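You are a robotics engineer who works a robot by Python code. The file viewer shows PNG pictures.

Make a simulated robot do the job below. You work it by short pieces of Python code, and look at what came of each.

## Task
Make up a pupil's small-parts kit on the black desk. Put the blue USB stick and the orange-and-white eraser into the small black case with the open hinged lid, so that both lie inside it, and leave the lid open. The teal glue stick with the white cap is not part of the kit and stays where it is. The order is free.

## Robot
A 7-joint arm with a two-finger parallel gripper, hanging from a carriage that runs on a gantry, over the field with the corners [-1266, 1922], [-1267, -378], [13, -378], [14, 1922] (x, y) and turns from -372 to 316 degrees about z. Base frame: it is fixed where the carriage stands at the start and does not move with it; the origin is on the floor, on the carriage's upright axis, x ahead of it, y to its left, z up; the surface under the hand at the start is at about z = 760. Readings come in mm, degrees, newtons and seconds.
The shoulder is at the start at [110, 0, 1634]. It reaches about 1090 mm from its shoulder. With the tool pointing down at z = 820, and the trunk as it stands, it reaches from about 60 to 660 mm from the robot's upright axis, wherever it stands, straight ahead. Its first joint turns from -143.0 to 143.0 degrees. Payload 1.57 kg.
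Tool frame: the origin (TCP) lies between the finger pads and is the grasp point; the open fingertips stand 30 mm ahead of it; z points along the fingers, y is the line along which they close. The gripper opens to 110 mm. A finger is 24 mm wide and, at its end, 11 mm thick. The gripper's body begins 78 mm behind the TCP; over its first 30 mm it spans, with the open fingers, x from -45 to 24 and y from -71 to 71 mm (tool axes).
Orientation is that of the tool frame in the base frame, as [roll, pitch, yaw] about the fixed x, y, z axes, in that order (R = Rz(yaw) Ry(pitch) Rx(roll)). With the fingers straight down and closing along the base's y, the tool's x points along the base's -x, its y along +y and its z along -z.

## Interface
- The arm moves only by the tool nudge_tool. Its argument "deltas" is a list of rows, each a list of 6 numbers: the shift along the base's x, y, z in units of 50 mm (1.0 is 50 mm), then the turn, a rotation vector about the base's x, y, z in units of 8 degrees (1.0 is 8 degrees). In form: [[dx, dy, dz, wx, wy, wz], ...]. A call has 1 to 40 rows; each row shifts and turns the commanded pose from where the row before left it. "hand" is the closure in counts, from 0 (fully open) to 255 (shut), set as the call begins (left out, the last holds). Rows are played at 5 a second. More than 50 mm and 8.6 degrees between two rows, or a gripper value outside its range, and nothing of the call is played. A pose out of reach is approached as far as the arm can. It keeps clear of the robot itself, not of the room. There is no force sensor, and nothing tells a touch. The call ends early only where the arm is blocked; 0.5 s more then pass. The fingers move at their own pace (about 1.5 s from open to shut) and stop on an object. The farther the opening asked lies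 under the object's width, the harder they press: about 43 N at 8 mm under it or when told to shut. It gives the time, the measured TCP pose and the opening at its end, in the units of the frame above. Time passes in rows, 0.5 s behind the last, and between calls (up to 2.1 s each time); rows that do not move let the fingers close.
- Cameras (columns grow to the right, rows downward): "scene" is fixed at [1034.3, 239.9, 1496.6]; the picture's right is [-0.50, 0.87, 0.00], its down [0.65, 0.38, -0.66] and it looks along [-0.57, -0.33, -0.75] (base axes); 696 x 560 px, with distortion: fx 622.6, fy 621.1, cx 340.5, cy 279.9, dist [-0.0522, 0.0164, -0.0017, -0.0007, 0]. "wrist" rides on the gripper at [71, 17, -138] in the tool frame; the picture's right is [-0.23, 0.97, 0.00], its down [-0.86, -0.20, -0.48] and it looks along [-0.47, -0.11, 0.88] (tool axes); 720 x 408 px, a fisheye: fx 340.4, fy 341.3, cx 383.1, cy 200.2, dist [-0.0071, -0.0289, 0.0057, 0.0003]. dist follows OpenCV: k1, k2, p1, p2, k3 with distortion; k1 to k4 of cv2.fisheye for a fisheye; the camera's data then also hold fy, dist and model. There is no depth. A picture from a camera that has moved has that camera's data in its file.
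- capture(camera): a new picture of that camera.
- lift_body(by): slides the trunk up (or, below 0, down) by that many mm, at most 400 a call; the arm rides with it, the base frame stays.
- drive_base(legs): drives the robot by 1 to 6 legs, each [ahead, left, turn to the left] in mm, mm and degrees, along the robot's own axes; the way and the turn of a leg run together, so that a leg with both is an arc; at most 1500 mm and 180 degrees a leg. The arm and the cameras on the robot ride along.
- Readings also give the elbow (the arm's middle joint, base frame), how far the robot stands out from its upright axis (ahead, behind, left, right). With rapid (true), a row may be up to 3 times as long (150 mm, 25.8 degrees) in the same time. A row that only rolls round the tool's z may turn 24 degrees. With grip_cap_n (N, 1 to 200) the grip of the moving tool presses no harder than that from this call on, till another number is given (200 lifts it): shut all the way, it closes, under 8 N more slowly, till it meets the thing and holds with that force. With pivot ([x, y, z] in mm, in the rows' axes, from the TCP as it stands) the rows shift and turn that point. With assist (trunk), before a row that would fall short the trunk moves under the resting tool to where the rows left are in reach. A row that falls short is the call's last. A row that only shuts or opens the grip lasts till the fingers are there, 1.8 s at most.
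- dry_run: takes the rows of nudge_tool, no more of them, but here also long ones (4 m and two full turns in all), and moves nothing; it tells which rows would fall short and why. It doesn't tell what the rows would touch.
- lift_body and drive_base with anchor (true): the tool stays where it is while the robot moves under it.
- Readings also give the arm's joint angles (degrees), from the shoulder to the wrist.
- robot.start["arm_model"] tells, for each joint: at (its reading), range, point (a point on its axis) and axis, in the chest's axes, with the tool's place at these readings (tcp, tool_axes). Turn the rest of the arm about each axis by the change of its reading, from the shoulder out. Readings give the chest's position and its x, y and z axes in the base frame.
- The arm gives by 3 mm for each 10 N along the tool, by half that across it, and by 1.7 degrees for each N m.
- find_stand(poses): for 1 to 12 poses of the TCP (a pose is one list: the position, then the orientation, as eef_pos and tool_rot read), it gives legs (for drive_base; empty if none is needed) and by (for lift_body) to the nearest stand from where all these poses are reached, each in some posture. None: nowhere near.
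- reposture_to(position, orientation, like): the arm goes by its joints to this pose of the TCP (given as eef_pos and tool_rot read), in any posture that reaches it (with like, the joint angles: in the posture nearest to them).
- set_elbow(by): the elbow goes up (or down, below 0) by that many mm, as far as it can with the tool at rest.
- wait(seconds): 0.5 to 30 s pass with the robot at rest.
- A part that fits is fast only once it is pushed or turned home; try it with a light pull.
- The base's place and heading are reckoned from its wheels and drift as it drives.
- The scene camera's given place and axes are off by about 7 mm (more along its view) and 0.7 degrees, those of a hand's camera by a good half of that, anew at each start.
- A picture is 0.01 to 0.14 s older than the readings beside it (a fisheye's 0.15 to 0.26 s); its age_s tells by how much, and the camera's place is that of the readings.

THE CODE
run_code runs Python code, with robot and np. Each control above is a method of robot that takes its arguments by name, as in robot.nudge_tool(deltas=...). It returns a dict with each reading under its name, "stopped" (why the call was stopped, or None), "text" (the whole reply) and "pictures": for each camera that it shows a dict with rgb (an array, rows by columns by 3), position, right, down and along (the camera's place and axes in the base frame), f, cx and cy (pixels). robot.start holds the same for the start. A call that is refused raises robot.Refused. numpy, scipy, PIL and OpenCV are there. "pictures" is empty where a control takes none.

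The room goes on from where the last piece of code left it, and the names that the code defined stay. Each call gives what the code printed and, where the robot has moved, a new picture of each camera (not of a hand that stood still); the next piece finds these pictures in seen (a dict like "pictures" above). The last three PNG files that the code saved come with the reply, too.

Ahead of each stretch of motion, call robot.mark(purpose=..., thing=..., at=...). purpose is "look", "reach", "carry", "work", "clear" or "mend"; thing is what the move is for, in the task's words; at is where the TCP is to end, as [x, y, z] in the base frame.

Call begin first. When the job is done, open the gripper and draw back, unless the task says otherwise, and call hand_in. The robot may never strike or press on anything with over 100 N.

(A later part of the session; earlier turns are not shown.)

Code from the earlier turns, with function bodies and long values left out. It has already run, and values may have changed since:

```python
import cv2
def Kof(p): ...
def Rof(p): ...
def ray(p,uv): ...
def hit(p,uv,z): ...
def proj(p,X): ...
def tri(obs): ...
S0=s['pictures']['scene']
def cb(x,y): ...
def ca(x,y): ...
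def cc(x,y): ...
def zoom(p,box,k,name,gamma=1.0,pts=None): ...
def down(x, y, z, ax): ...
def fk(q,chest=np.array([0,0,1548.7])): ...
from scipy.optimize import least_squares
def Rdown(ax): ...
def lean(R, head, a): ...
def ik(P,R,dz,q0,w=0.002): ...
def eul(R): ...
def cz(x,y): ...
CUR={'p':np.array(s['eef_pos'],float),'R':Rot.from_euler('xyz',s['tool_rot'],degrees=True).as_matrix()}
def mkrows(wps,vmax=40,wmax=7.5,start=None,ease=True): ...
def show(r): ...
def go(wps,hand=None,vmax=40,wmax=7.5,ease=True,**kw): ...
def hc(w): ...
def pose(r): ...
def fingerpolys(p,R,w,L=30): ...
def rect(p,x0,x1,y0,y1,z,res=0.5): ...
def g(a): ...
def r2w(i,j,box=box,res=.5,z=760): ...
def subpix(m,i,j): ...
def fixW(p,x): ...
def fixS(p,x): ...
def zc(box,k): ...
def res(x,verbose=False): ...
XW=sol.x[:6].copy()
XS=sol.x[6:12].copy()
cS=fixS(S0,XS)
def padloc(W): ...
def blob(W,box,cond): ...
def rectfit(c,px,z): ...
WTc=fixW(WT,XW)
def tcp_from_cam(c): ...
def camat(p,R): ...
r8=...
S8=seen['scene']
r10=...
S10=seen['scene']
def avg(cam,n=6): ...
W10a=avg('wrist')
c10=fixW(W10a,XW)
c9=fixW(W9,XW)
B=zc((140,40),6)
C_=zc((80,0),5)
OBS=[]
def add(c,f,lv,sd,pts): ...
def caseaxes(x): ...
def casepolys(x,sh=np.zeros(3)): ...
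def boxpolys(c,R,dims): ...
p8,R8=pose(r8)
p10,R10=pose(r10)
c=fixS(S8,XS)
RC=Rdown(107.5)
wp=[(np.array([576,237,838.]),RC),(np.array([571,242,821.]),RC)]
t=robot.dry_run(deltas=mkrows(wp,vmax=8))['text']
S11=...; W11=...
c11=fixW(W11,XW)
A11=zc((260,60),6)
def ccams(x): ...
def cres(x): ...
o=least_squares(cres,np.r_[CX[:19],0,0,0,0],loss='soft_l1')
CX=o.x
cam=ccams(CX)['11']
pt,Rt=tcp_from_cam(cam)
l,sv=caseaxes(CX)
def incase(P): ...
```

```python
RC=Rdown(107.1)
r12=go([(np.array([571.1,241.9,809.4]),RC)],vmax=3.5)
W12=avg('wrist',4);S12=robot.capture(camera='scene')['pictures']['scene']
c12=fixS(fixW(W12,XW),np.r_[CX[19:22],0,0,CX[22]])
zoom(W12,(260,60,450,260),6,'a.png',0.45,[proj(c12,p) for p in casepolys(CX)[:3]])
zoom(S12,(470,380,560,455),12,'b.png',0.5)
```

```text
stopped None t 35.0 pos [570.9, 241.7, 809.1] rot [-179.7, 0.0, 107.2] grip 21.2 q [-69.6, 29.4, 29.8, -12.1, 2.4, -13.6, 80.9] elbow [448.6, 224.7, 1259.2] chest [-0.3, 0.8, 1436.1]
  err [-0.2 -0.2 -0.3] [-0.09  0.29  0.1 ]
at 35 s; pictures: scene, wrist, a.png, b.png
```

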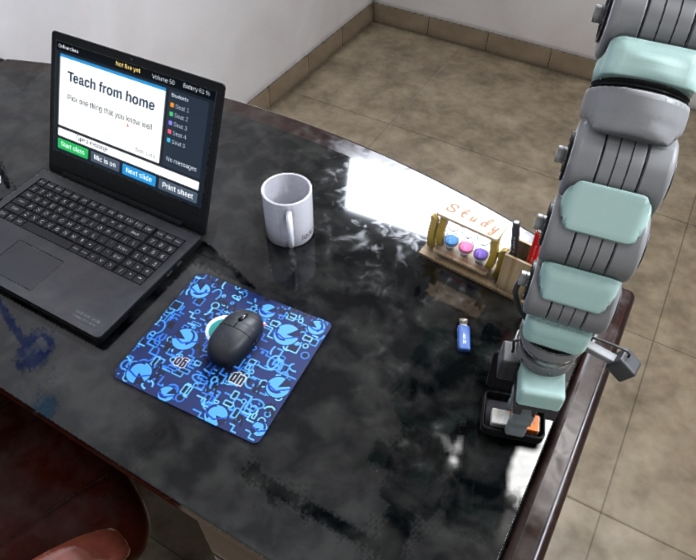

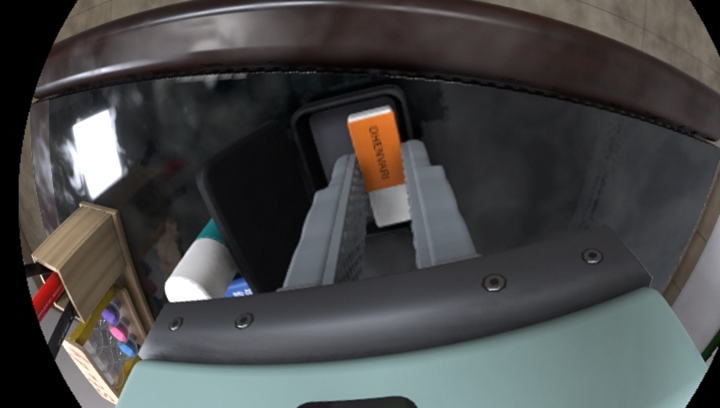

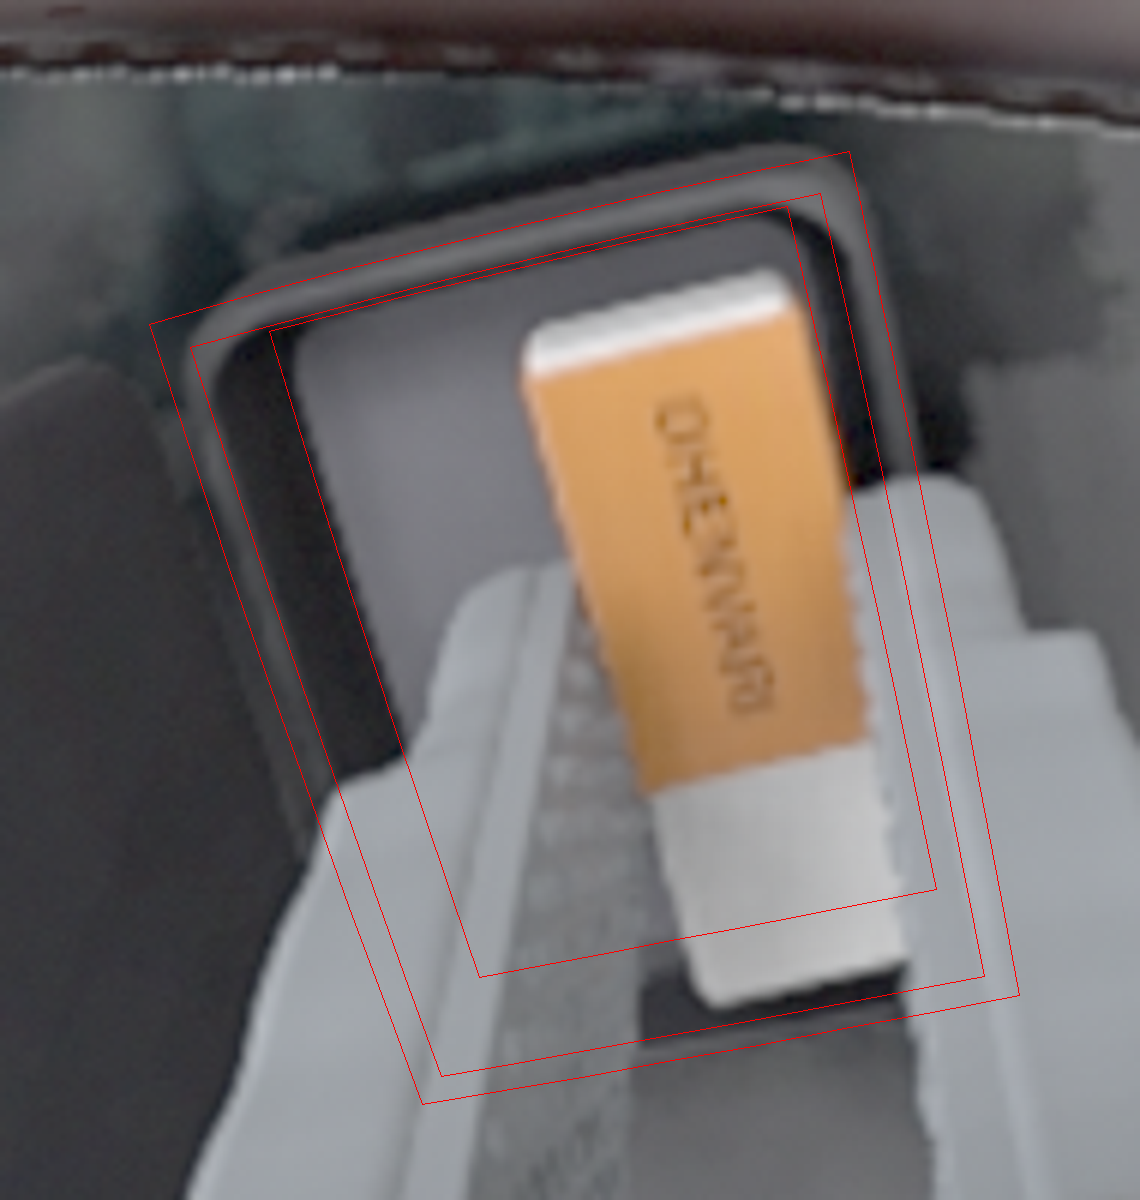

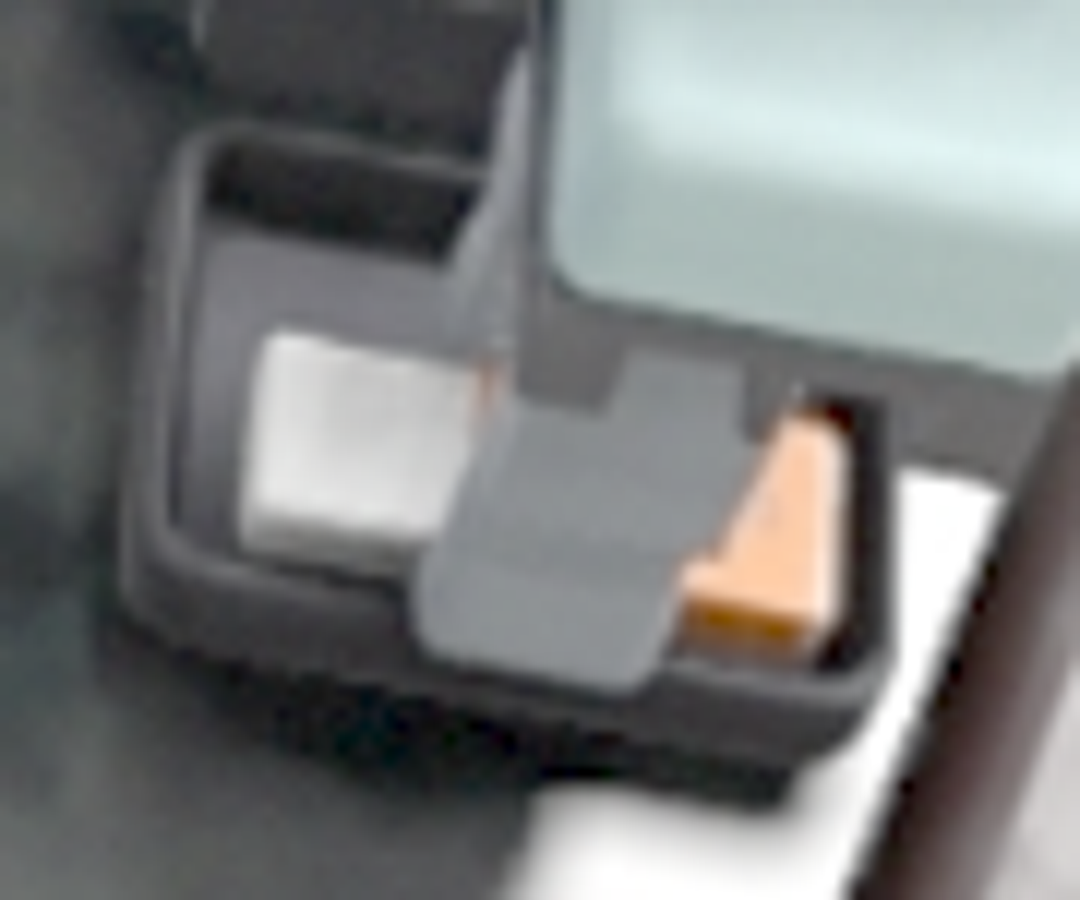

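```python
r13=go([(np.array([572.4,242.3,808.2]),RC)],vmax=2,ease=False)
robot.mark(purpose='clear',thing='orange-and-white eraser',at=[572,242,808])
r14=robot.nudge_tool(deltas=[[0]*6],hand=hc(31));show(r14)
```

```text
stopped None t 35.6 pos [574.1, 243.0, 808.8] rot [-179.7, -0.1, 107.2] grip 21.2 q [-69.1, 29.2, 29.4, -12.0, 3.0, -13.7, 80.9] elbow [450.0, 226.4, 1252.8] chest [-0.3, 0.8, 1436.1]
  err [1.7 0.7 0.6] [0.01 0.32 0.1 ]
stopped None t 36.4 pos [574.1, 243.0, 808.9] rot [-179.7, -0.1, 107.2] grip 31.2 q [-69.1, 29.3, 29.4, -12.0, 3.0, -13.7, 80.9] elbow [451.7, 224.5, 1257.3] chest [-0.3, 0.8, 1436.0]
at 36 s; pictures: scene, wrist
```

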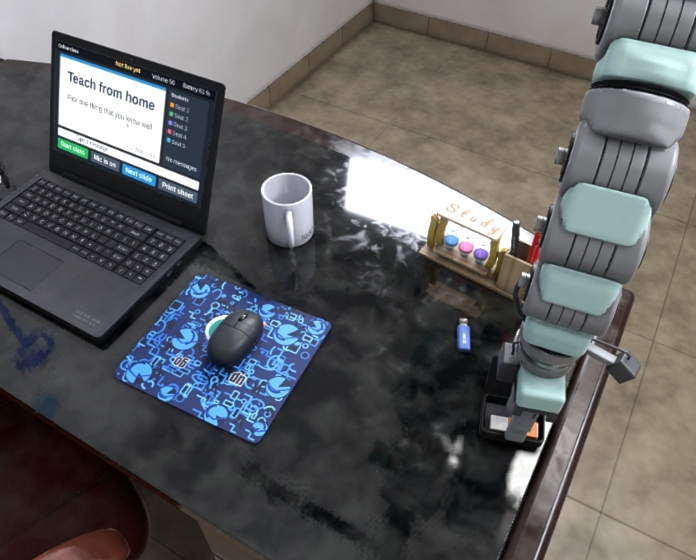

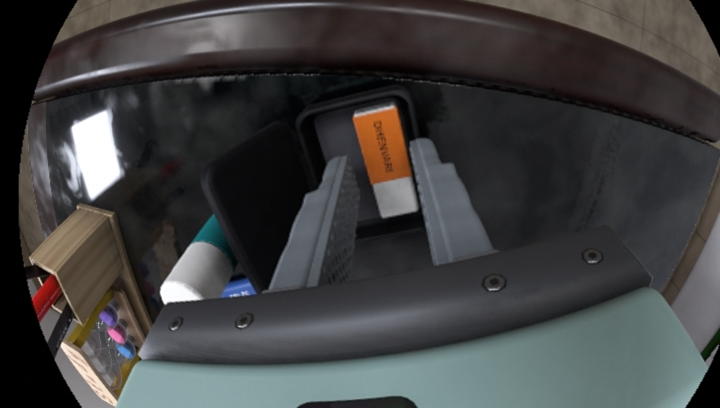

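```python
W14=seen['wrist'];S14=seen['scene']
cams=ccams(CX)
px=blob(W10a,(185,195,255,242),lambda a:((a[...,2]-a[...,0])>35)&(a[...,2]>90))
for z in (765,767,769): print(z,rectfit(cams['10'],px,z))
for n,q in dict(conn1=(297,1100),conn2=(340,1172)).items(): print(n,hit(cams['10'],B(*q),767))
print('usb label',tri([(cams['10'],B(497,1073)),(cams['S'],ca(218,594)),(cams['9'],C_(148,683))]))
zoom(W10a,(15,130,175,360),5,'a.png',0.7)
zoom(W14,(15,190,175,408),5,'b.png',0.7)
zoom(S0,(440,305,490,365),16,'c.png',0.8)
RU=Rdown(204)
for d in (90,120):
    dn=np.array([0,0,-d])
    wp=[(np.array([540,165,895])+dn,Rdown(155)),(np.array([470,130,850])+dn,RU),(np.array([468,129,792])+dn,RU)]
    print(d,robot.dry_run(deltas=mkrows(wp,vmax=20))['text'])
```

```text
765 (array([467.37, 129.42]), 46.049407958984375, 19.04938316345215, 24.554372787475586)
767 (array([468.52, 130.77]), 45.64207458496094, 18.8808650970459, 24.554397583007812)
769 (array([469.67, 132.12]), 45.234737396240234, 18.71236801147461, 24.554397583007812)
conn1 [434.57 121.98 767.  ]
conn2 [439.51 109.66 767.  ]
usb label (array([472.68, 132.62, 769.49]), [0.1862469622949058, 0.3111833530943651, 0.4068293799349269])
90 would fall short: row 8, 9, 10, 11, 12 (row 8: joint 3, 4 at its end (1 is at the shoulder); short by 13.0 mm and 7.0 degrees; another posture of the arm reaches the last pose; with assist the robot looks for a place from which the rows are in reach)
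120 would fall short: row 10, 11, 12 (row 10: joint 3, 4 at its end (1 is at the shoulder); short by 8.0 mm and 3.0 degrees; another posture of the arm reaches the last pose; with assist the robot looks for a place from which the rows are in reach)
at 36 s; pictures: scene, wrist, a.png, b.png, c.png
```

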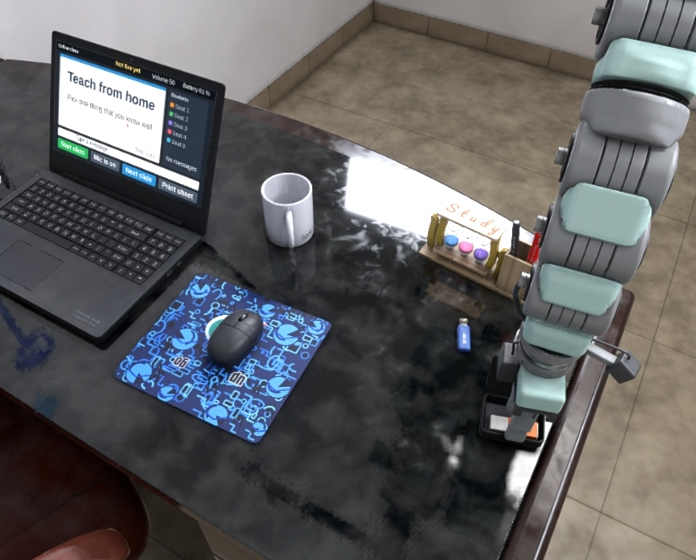

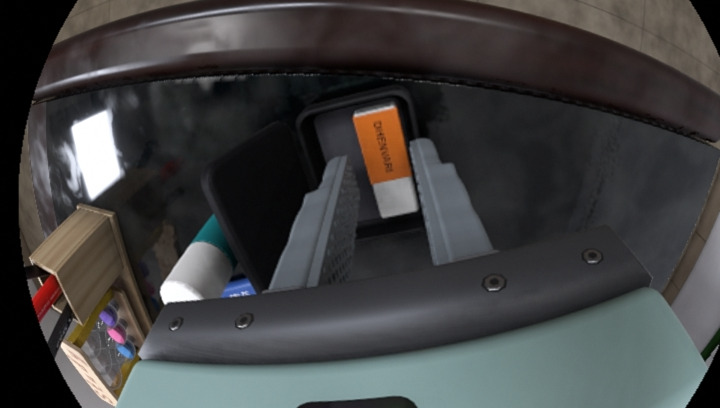

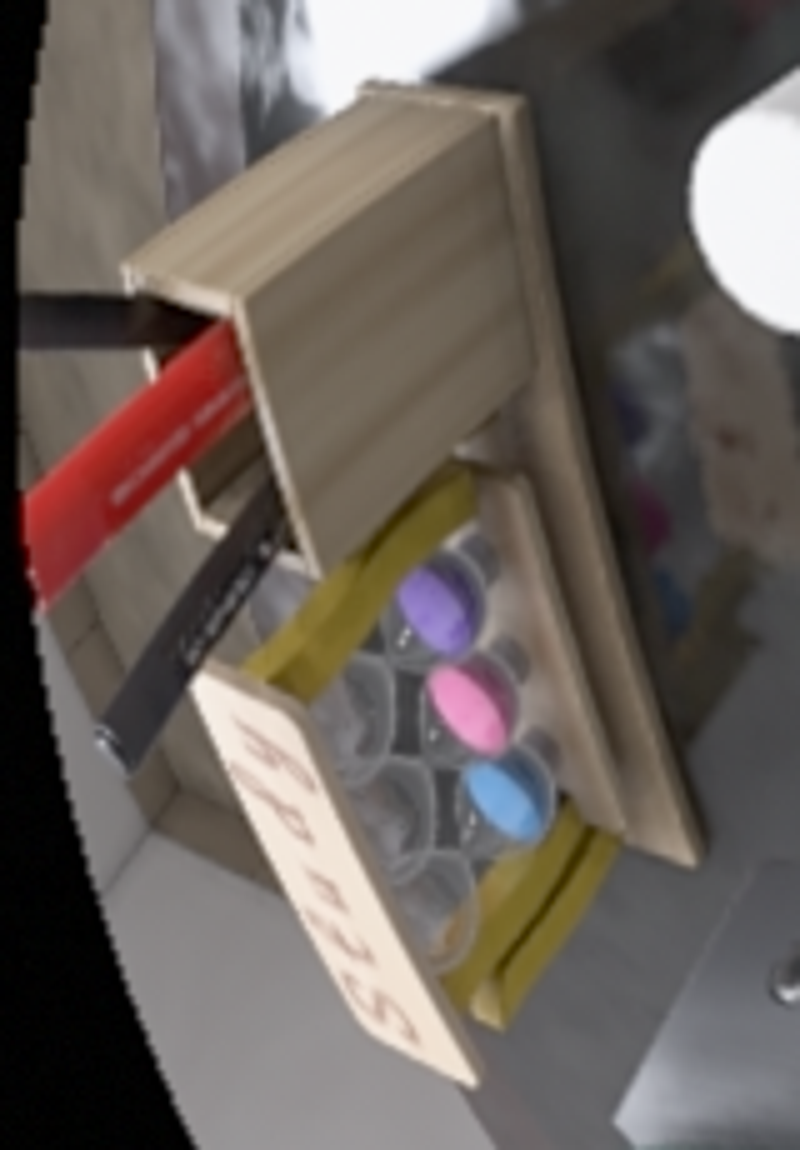

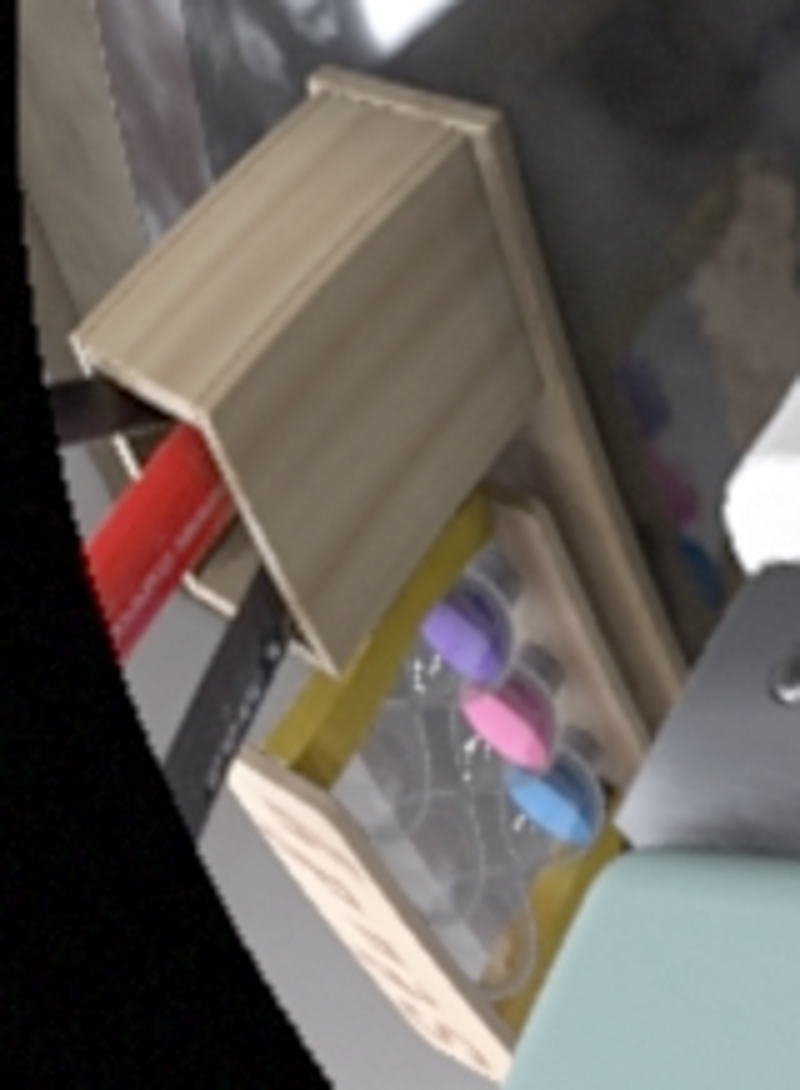

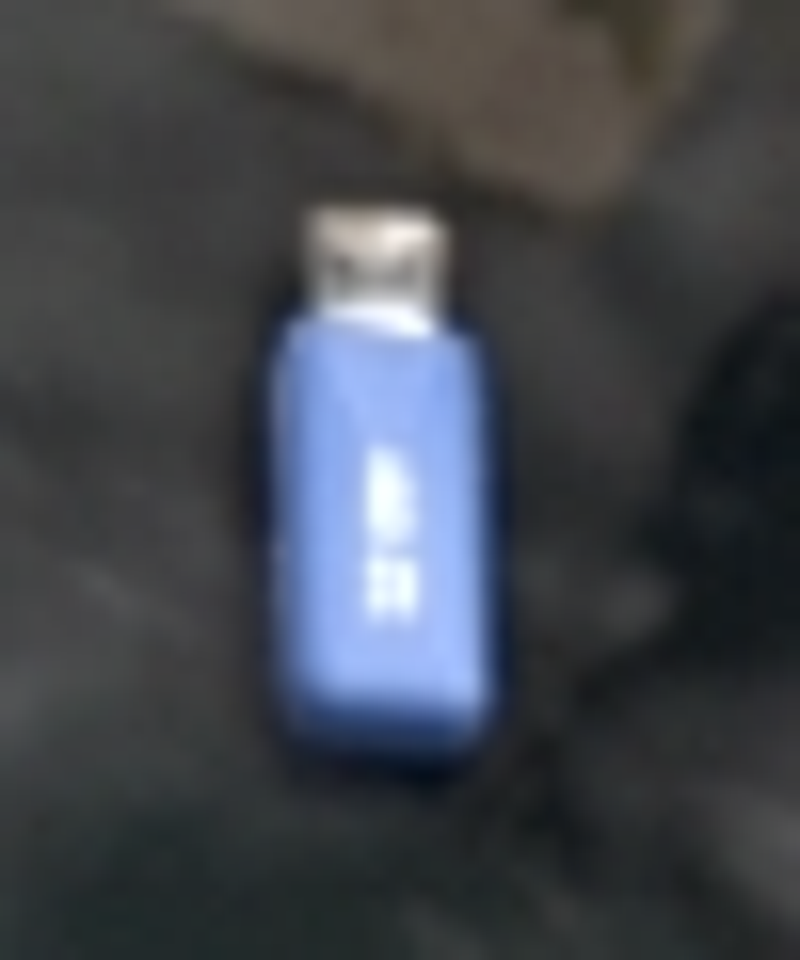

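```python
P_=zc((15,130),5)
print('black pen top',tri([(cams['10'],P_(113,750)),(cams['S'],ca(427,130))]))
print('holder top corner',tri([(cams['10'],P_(237,300)),(cams['S'],ca(512,315))]))
print('sign',tri([(cams['10'],P_(478,1083)),(cams['S'],ca(110,92))]))
for z in (890,900,910): print('red',hit(cams['S'],ca(527,163),z))
RU=Rdown(204.5)
print('camera at grasp',camat(np.array([468,130.5,793]),RU)['position'])
for d in (140,150,165):
    dn=np.array([0,0,-d])
    wp=[(np.array([574,243,808.]),RC),(np.array([530,160,895])+dn,Rdown(165)),(np.array([472,131,842])+dn,RU),(np.array([468,130,792])+dn,RU)][1:]
    print(d,robot.dry_run(deltas=mkrows(wp,vmax=15))['text'])
```

```text
black pen top (array([338.88, 137.02, 895.13]), [0.4417055325758626, 0.4417055325759262])
holder top corner (array([355.21, 187.82, 840.42]), [0.10389454009233386, 0.10389454009251066])
sign (array([338.81,  17.57, 858.77]), [0.1641195937861113, 0.16411959378606003])
red [330.85 173.31 890.  ]
red [342.23 174.5  900.  ]
red [353.61 175.7  910.  ]
camera at grasp [400.   116.35 924.6 ]
140 every row is in reach
150 every row is in reach
165 every row is in reach
at 36 s; pictures: scene, wrist
```

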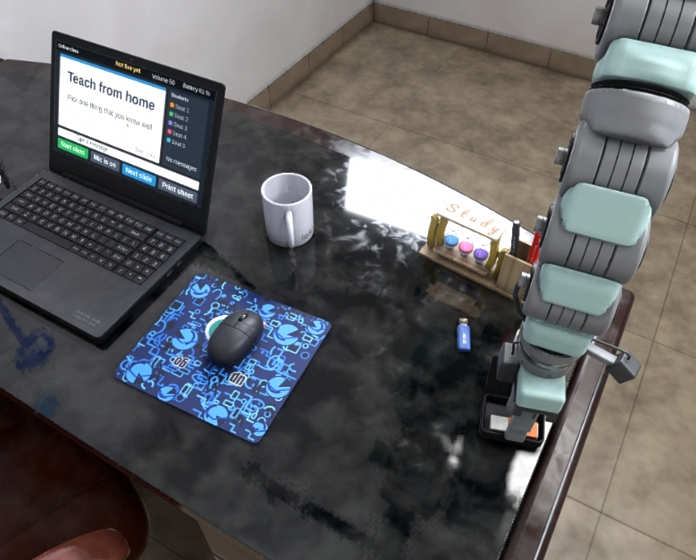

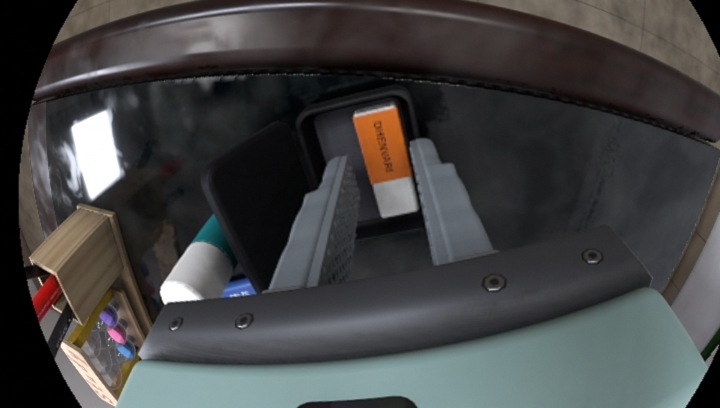

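```python
robot.mark(purpose='clear',thing='small black case',at=[574,243,963])
r15=robot.lift_body(by=155);show(r15)
CUR['p']=CUR['p']+[0,0,155]
W15=avg('wrist',3)
robot.mark(purpose='reach',thing='blue USB stick',at=[468,130.5,794])
wp=[(np.array([525,158,900.]),Rdown(165)),(np.array([470,130.5,835.]),RU)]
t=robot.dry_run(deltas=mkrows(wp,vmax=14,wmax=6.5))['text'];print(t)
if t.startswith('every'):
    r16=go(wp,hand=hc(40),vmax=14,wmax=6.5)
zoom(W15,(250,20,450,200),5,'a.png',0.5)
```

```text
stopped None t 38.9 pos [573.2, 242.8, 962.0] rot [-179.7, -0.1, 107.2] grip 31.2 q [-69.3, 29.4, 29.6, -12.1, 2.5, -13.7, 80.9] elbow [451.1, 224.9, 1411.2] chest [-0.8, 0.2, 1588.2]
every row is in reach
stopped None t 42.9 pos [471.7, 131.5, 834.9] rot [-179.5, -0.4, -155.7] grip 40.2 q [-74.3, 22.7, 30.6, -15.5, 48.4, -8.4, -55.0] elbow [401.0, 178.0, 1304.4] chest [0.1, 0.5, 1589.8]
  err [ 1.7  1.  -0.1] [-0.62  0.16 -0.2 ]
at 43 s; pictures: scene, wrist, a.png
```

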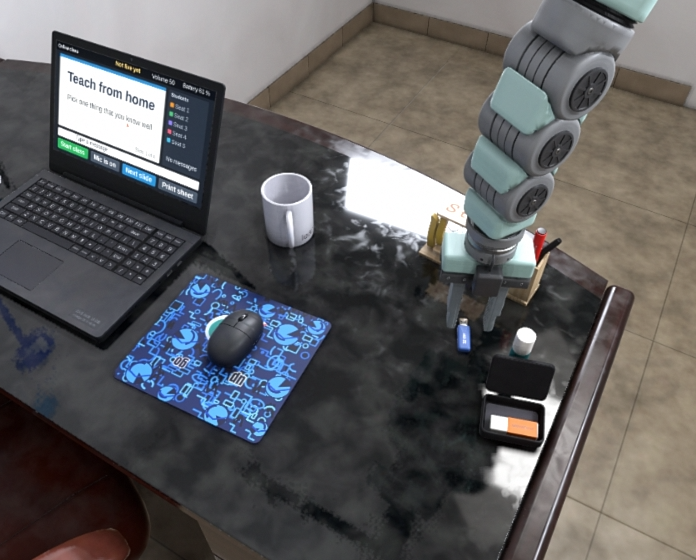

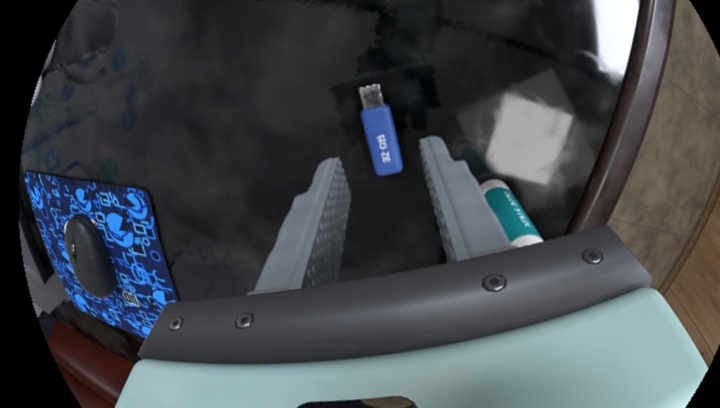

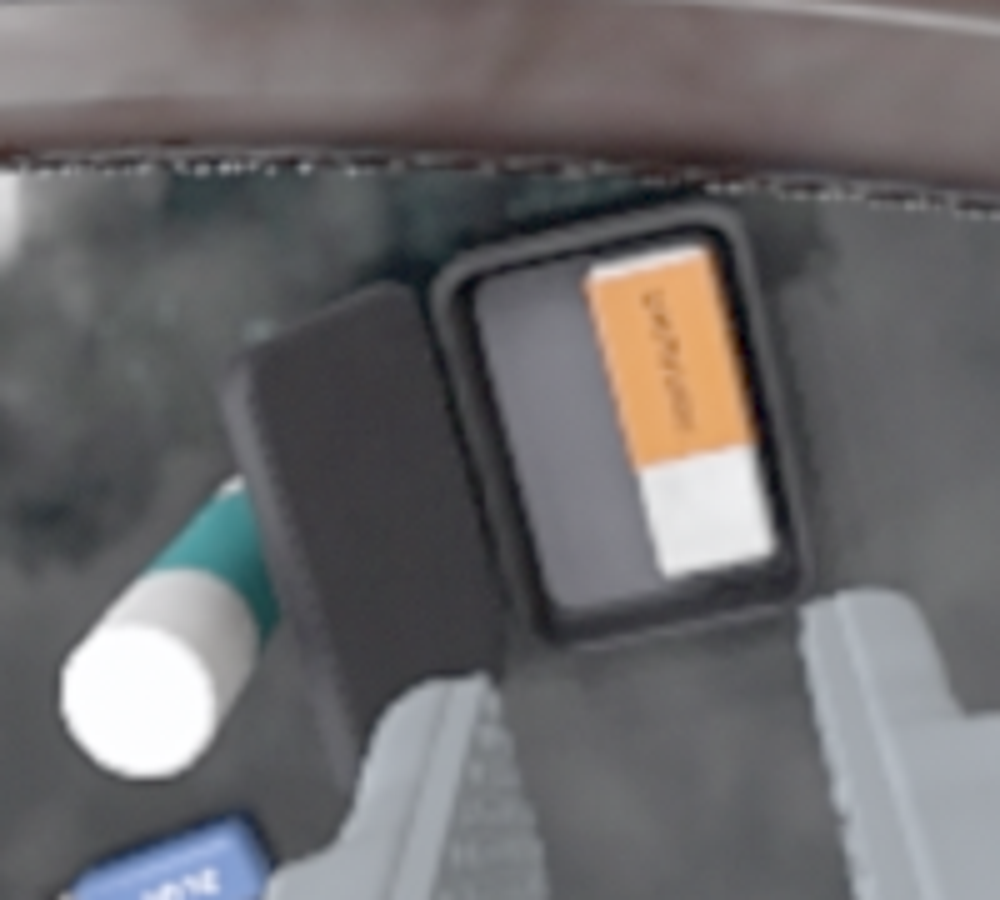

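```python
W16=avg('wrist',4);S16=seen['scene'];c16=fixW(W16,XW)
U=zc((340,70),9)
zoom(W16,(340,70,430,190),9,'a.png',0.6)
px=blob(W16,(350,95,412,185),lambda a:((a[...,2]-a[...,0])>35)&(a[...,2]>80))
for z in (765,767,769): print(z,rectfit(c16,px,z))
pl=blob(W16,(370,128,398,168),lambda a:cv2.dilate((a[...,0]>130).astype(np.uint8),np.ones((5,5)))>0)
print(pl.mean(0))
print('label',tri([(c16,pl.mean(0)),(cams['10'],B(497,1073)),(cams['S'],ca(218,594)),(cams['9'],C_(148,683))]))
p16,R16=pose(r16)
zoom(S16,(430,280,560,460),6,'b.png',0.6,[proj(cams['S'],p) for p in fingerpolys(p16,R16,40.2)])
l16,d16=padloc(W16)
```

```text
765 (array([468.73, 131.24]), 45.47637176513672, 18.342432022094727, 24.42010498046875)
767 (array([468.06, 131.13]), 45.02337646484375, 18.15972137451172, 24.420063018798828)
769 (array([467.4 , 131.02]), 44.570396423339844, 17.977012634277344, 24.42010498046875)
[383.18 147.75]
label (array([471.91, 132.33, 768.57]), [0.25678981146219537, 0.569680136691591, 0.2610944290298938, 0.34437829781368906])
218 [ 3.21 -3.52  1.17  0.3   0.18  0.17] 0.08729503327296476
at 43 s; pictures: a.png, b.png
```

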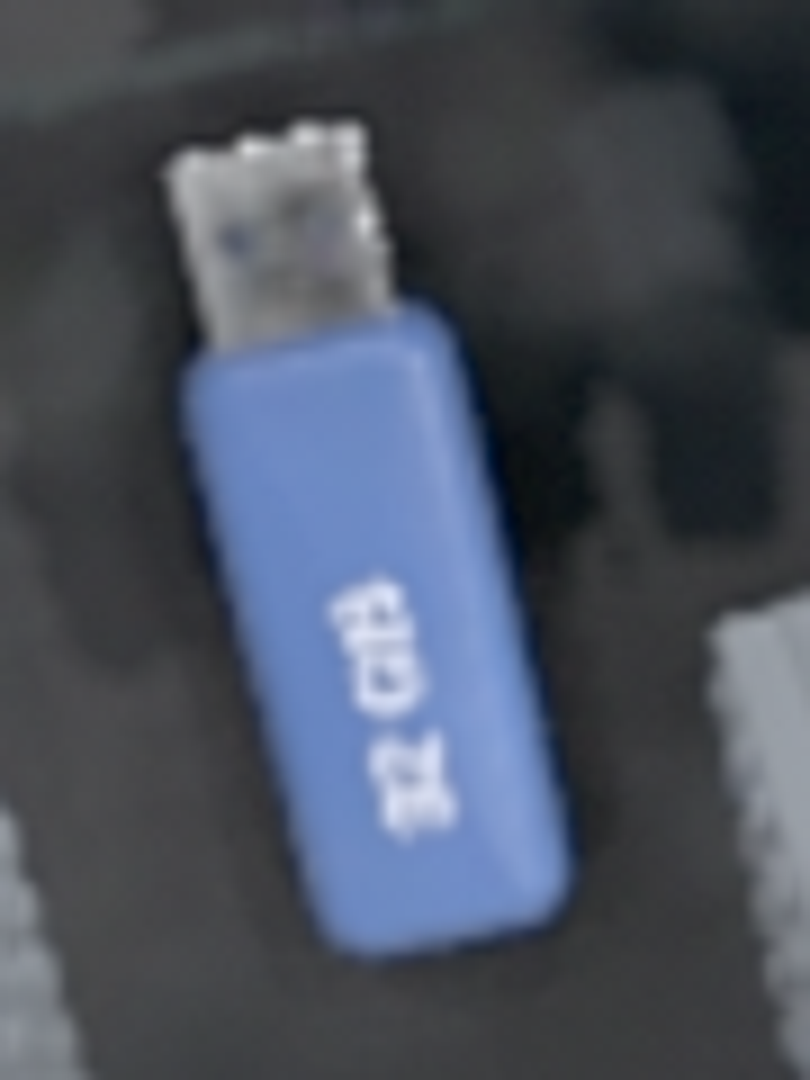

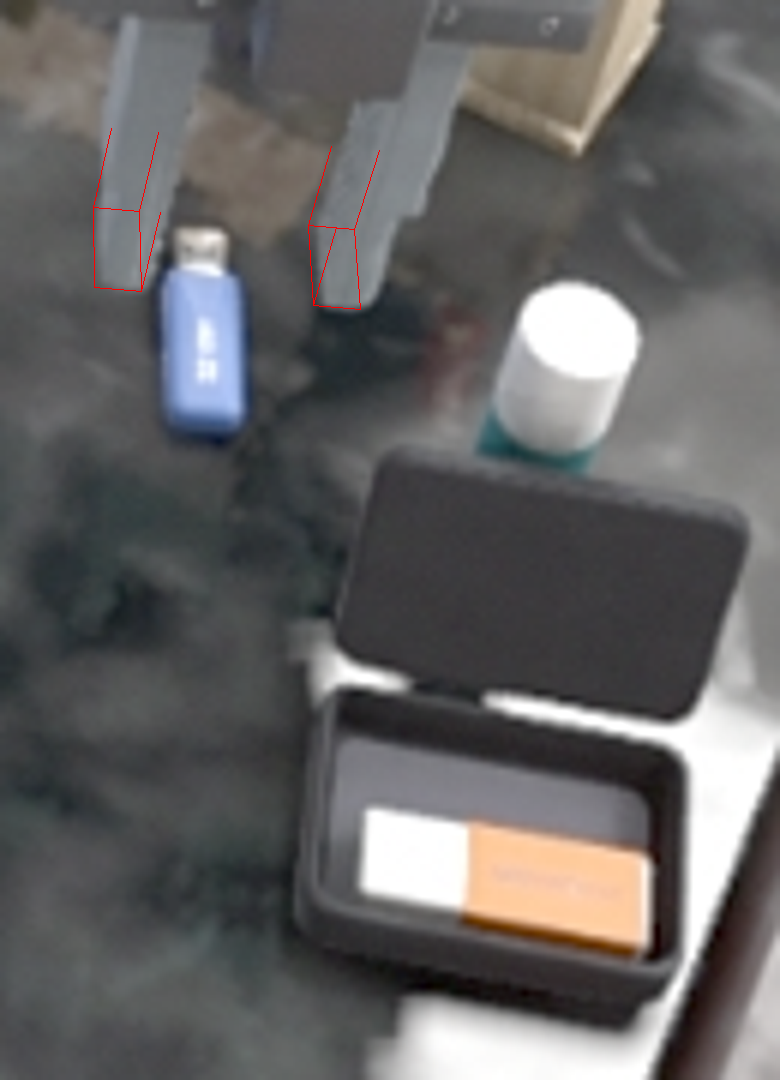

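```python
PU=np.array([466.3,130.3,793.8])
robot.mark(purpose='reach',thing='blue USB stick',at=[float(v) for v in PU])
r17=go([(PU,RU)],hand=hc(36),vmax=5)
W17=avg('wrist',3);c17=fixW(W17,XW)
px=blob(W17,(345,95,420,225),lambda a:((a[...,2]-a[...,0])>35)&(a[...,2]>70))
ctr,L,Wd,A_=rectfit(c17,px,765.5);print(ctr,L,Wd,A_)
p17,R17=pose(r17);off=R17.T@(np.r_[ctr,764.7]-p17);print('in tool',off)
if abs(off[1])<4 and abs(off[0])<8 and 43<L<47.5 and 792<p17[2]<794.6:
    r18=robot.nudge_tool(deltas=[[0]*6],hand=255,grip_cap_n=15);show(r18)
```

```text
stopped None t 45.5 pos [466.9, 129.3, 793.1] rot [-179.5, 0.0, -155.7] grip 36.3 q [-73.8, 19.0, 25.6, -13.0, 58.5, -9.7, -51.7] elbow [382.9, 175.5, 1258.9] chest [1.2, -0.2, 1592.0]
  err [ 0.6 -1.  -0.7] [-0.46 -0.21 -0.2 ]
[468.18 129.97] 45.67918395996094 18.145153045654297 24.457263946533203
in tool [-1.44  0.33 28.4 ]
stopped None t 47.5 pos [467.0, 129.7, 793.1] rot [-179.5, 0.0, -155.7] grip 17.4 q [-73.8, 19.1, 25.6, -13.0, 58.6, -9.7, -51.7] elbow [382.9, 175.5, 1258.9] chest [1.2, -0.2, 1592.0]
at 48 s; pictures: scene, wrist
```

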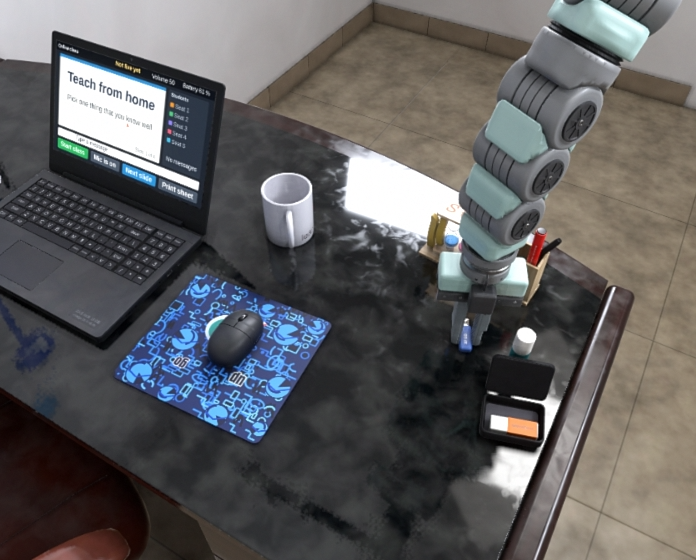

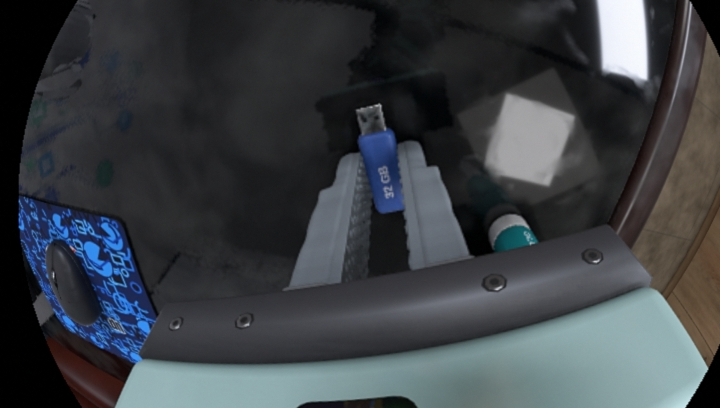

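```python
W18=seen['wrist'];S18=seen['scene']
c15=fixW(W15,XW);A15=zc((250,20),5)
O15=[('i','B',[(452,320),(497,480),(538,610)]),('i','P',[(490,270),(590,247),(690,224)]),('i','F',[(735,260),(768,410),(795,550)]),('i','M',[(590,638),(690,617),(770,600)]),
     ('f','B',[(475,320),(515,470),(550,590)])]
def fitcase(c,f,O,x0,freez=False):
    def rr(y):
        x=x0.copy();x[:3]=y[:3];l,sv=caseaxes(x);L,Wd,zr,zf,t=x[3:8];out=[]
        cc_=fixS(c,[0,0,y[3],0,0,0])
        for lv,sd,pts in O:
            for q in pts:
                X=hit(cc_,f(*q),zf if lv=='f' else zr)[:2]-x[:2];e={'o':t,'i':0,'f':-x[17 if sd in 'BF' else 18]}[lv]
                out.append({'B':-X@sv-Wd/2,'F':X@sv-Wd/2,'P':X@l-L/2,'M':-X@l-L/2}[sd]-e)
        return np.r_[np.array(out)/.4,y[3]/1.5]
    o=least_squares(rr,np.r_[x0[:3],0],loss='soft_l1');x=x0.copy();x[:3]=o.x[:3];print(o.x,o.fun*.4);return x
CY=fitcase(c15,A15,O15,CX)
def incase(P,x):
    l,sv=caseaxes(x);P=np.atleast_2d(P);d=P[:,:2]-x[:2];return np.c_[d@l,d@sv,P[:,2]-x[5]]
print(incase(np.array([hit(c15,A15(*q),776.5) for q in ((585,272),(640,470),(665,580),(708,245),(755,445),(778,552))]),CY))
zoom(S18,(470,345,565,460),9,'a.png',0.5,[proj(cams['S'],p) for p in casepolys(CY)[:3]])
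l,sv=caseaxes(CY)
tgt=CY[:2]-11.5*sv-4.5*l;print(tgt)
RC=Rdown(CY[2])
wp=[(np.array([474,128,830.]),Rdown(200)),(np.array([520,136,883.]),Rdown(165)),(np.array([556,195,902.]),Rdown(122)),(np.r_[tgt+1*sv,900],RC)]
print(robot.dry_run(deltas=mkrows(wp,vmax=16,wmax=6.5))['text'])
```

```text
[564.03 238.73 107.03   0.7 ] [-0.32 -0.68 -1.78  0.11 -0.09  0.02  0.03 -0.   -0.55 -0.02  0.07 -0.
  0.64  0.61  0.02  0.19]
[[ 33.06  -0.39  -0.7 ]
 [ -6.5    0.79  -0.7 ]
 [-29.1    0.49  -0.7 ]
 [ 32.98  22.73  -0.7 ]
 [ -6.42  23.11  -0.7 ]
 [-28.24  23.07  -0.7 ]]
[554.35 231.06]
every row is in reach
at 48 s; pictures: scene, wrist, a.png
```

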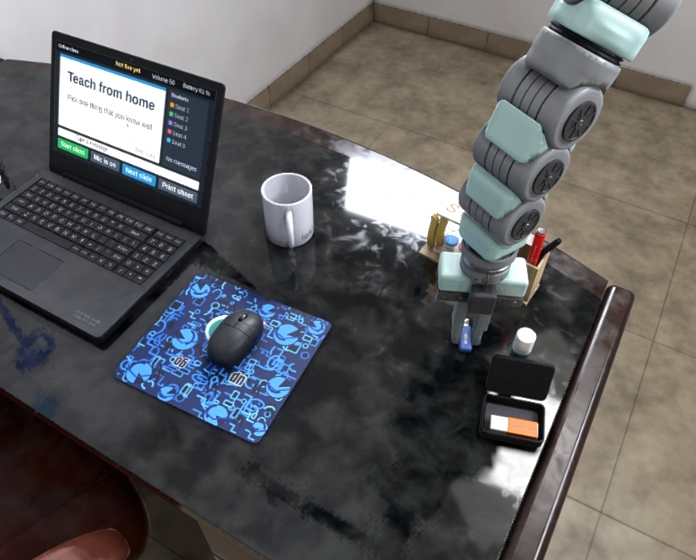

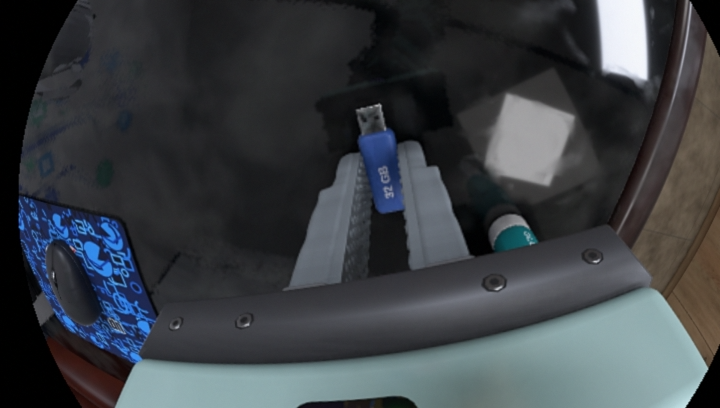

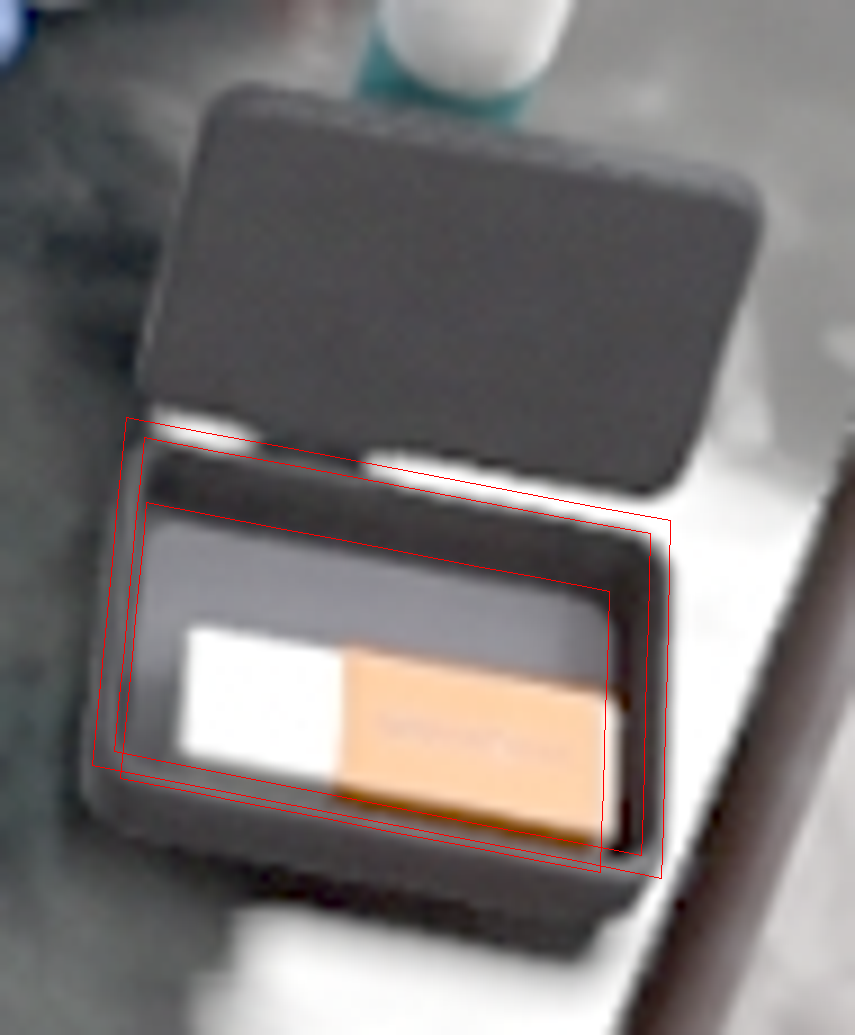

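```python
tgt=np.array([565.0,239.1])-10.5*sv-4.5*l;print(tgt)
robot.mark(purpose='carry',thing='blue USB stick',at=[float(tgt[0]),float(tgt[1]),811])
wp=[(np.array([474,128,830.]),Rdown(200)),(np.array([520,136,883.]),Rdown(165)),(np.array([555,195,902.]),Rdown(122)),(np.r_[tgt,898],RC)]
r19=go(wp,vmax=16,wmax=6.5)
W19=avg('wrist',4);c19=fixW(W19,XW)
zoom(W19,(260,30,450,230),6,'a.png',0.5,[proj(c19,p) for p in casepolys(CY)[:3]])
```

```text
[556.28 231.72]
stopped None t 51.8 pos [556.4, 232.3, 898.8] rot [-179.6, 0.0, 107.1] grip 17.4 q [-69.1, 22.5, 24.2, -8.2, 24.0, -14.9, 78.2] elbow [423.5, 224.3, 1339.8] chest [0.3, -0.3, 1607.9]
  err [0.12 0.58 0.8 ] [-0.12  0.38  0.07]
at 52 s; pictures: scene, wrist, a.png
```

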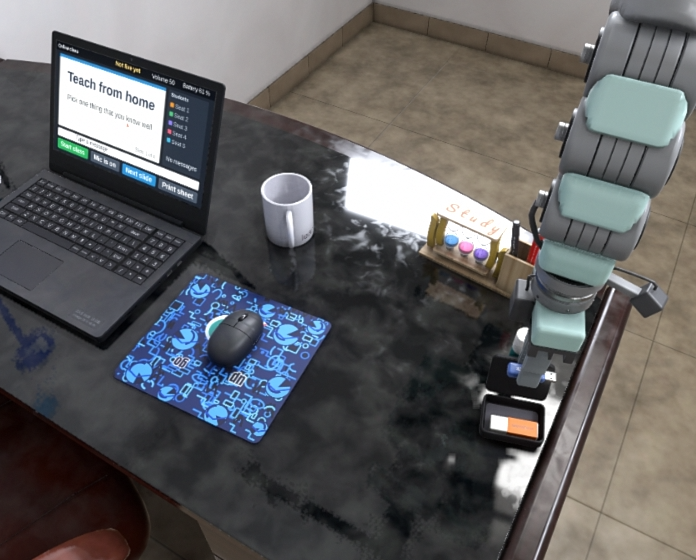

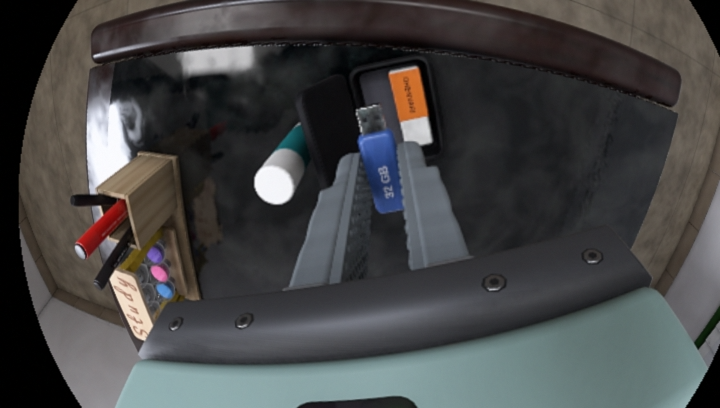

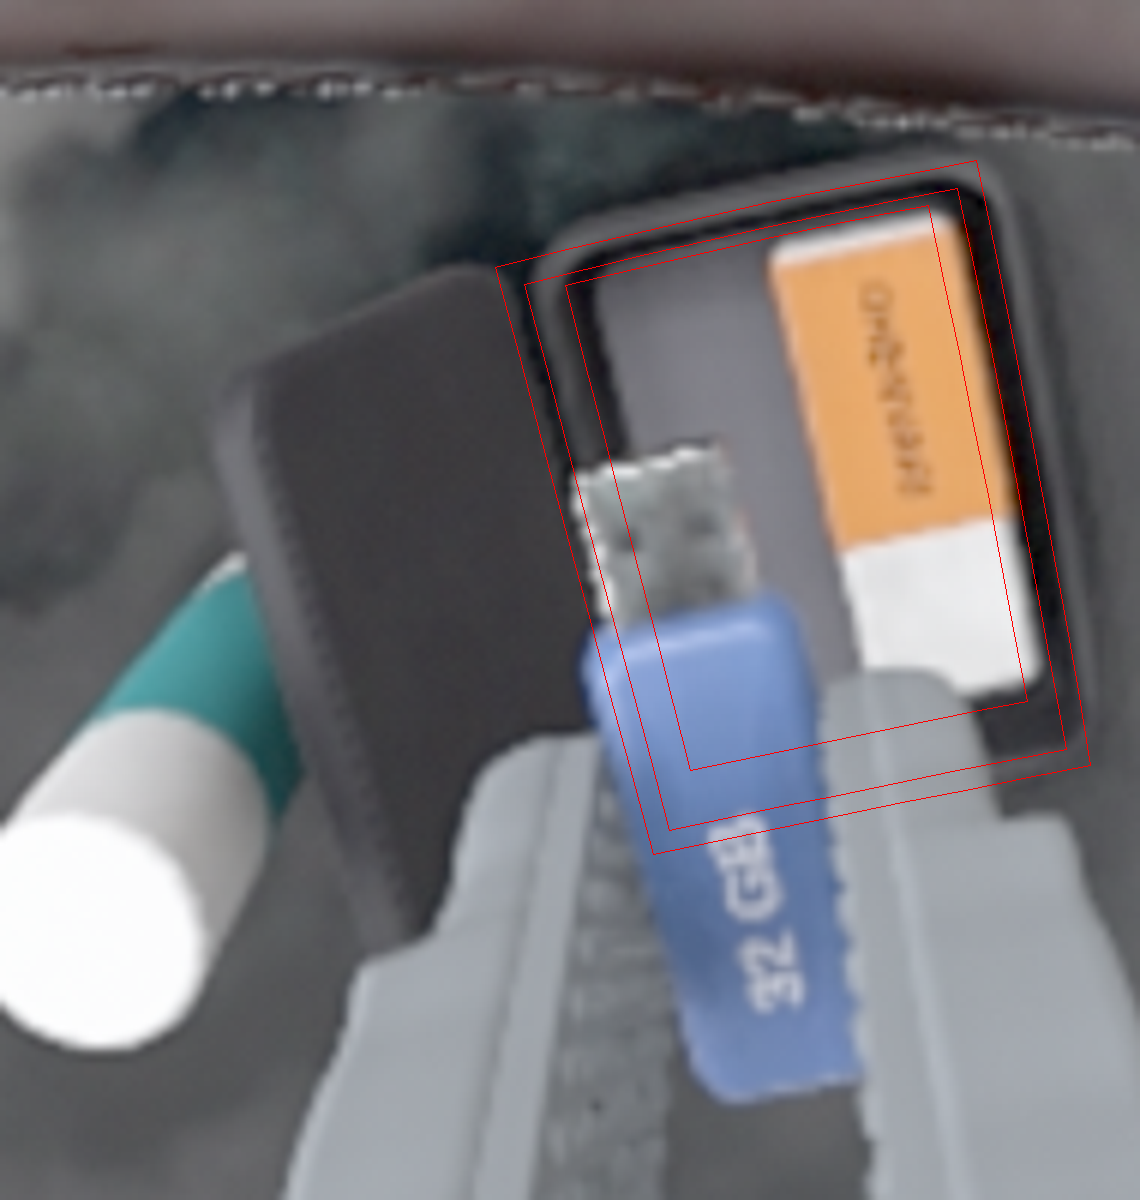

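```python
r20=robot.lift_body(by=-75);show(r20)
CUR['p']=CUR['p']+[0,0,-75]
W20=avg('wrist',5);c20=fixW(W20,XW)
zoom(W20,(290,60,480,260),6,'a.png',0.45,[proj(c20,p) for p in casepolys(CY)[:3]])
```

```text
stopped None t 53.3 pos [555.8, 231.7, 821.1] rot [-179.5, -0.1, 107.1] grip 17.4 q [-68.4, 22.4, 23.8, -8.2, 24.1, -14.8, 78.1] elbow [422.9, 218.0, 1265.1] chest [0.7, 0.3, 1534.0]
at 53 s; pictures: scene, wrist, a.png
```

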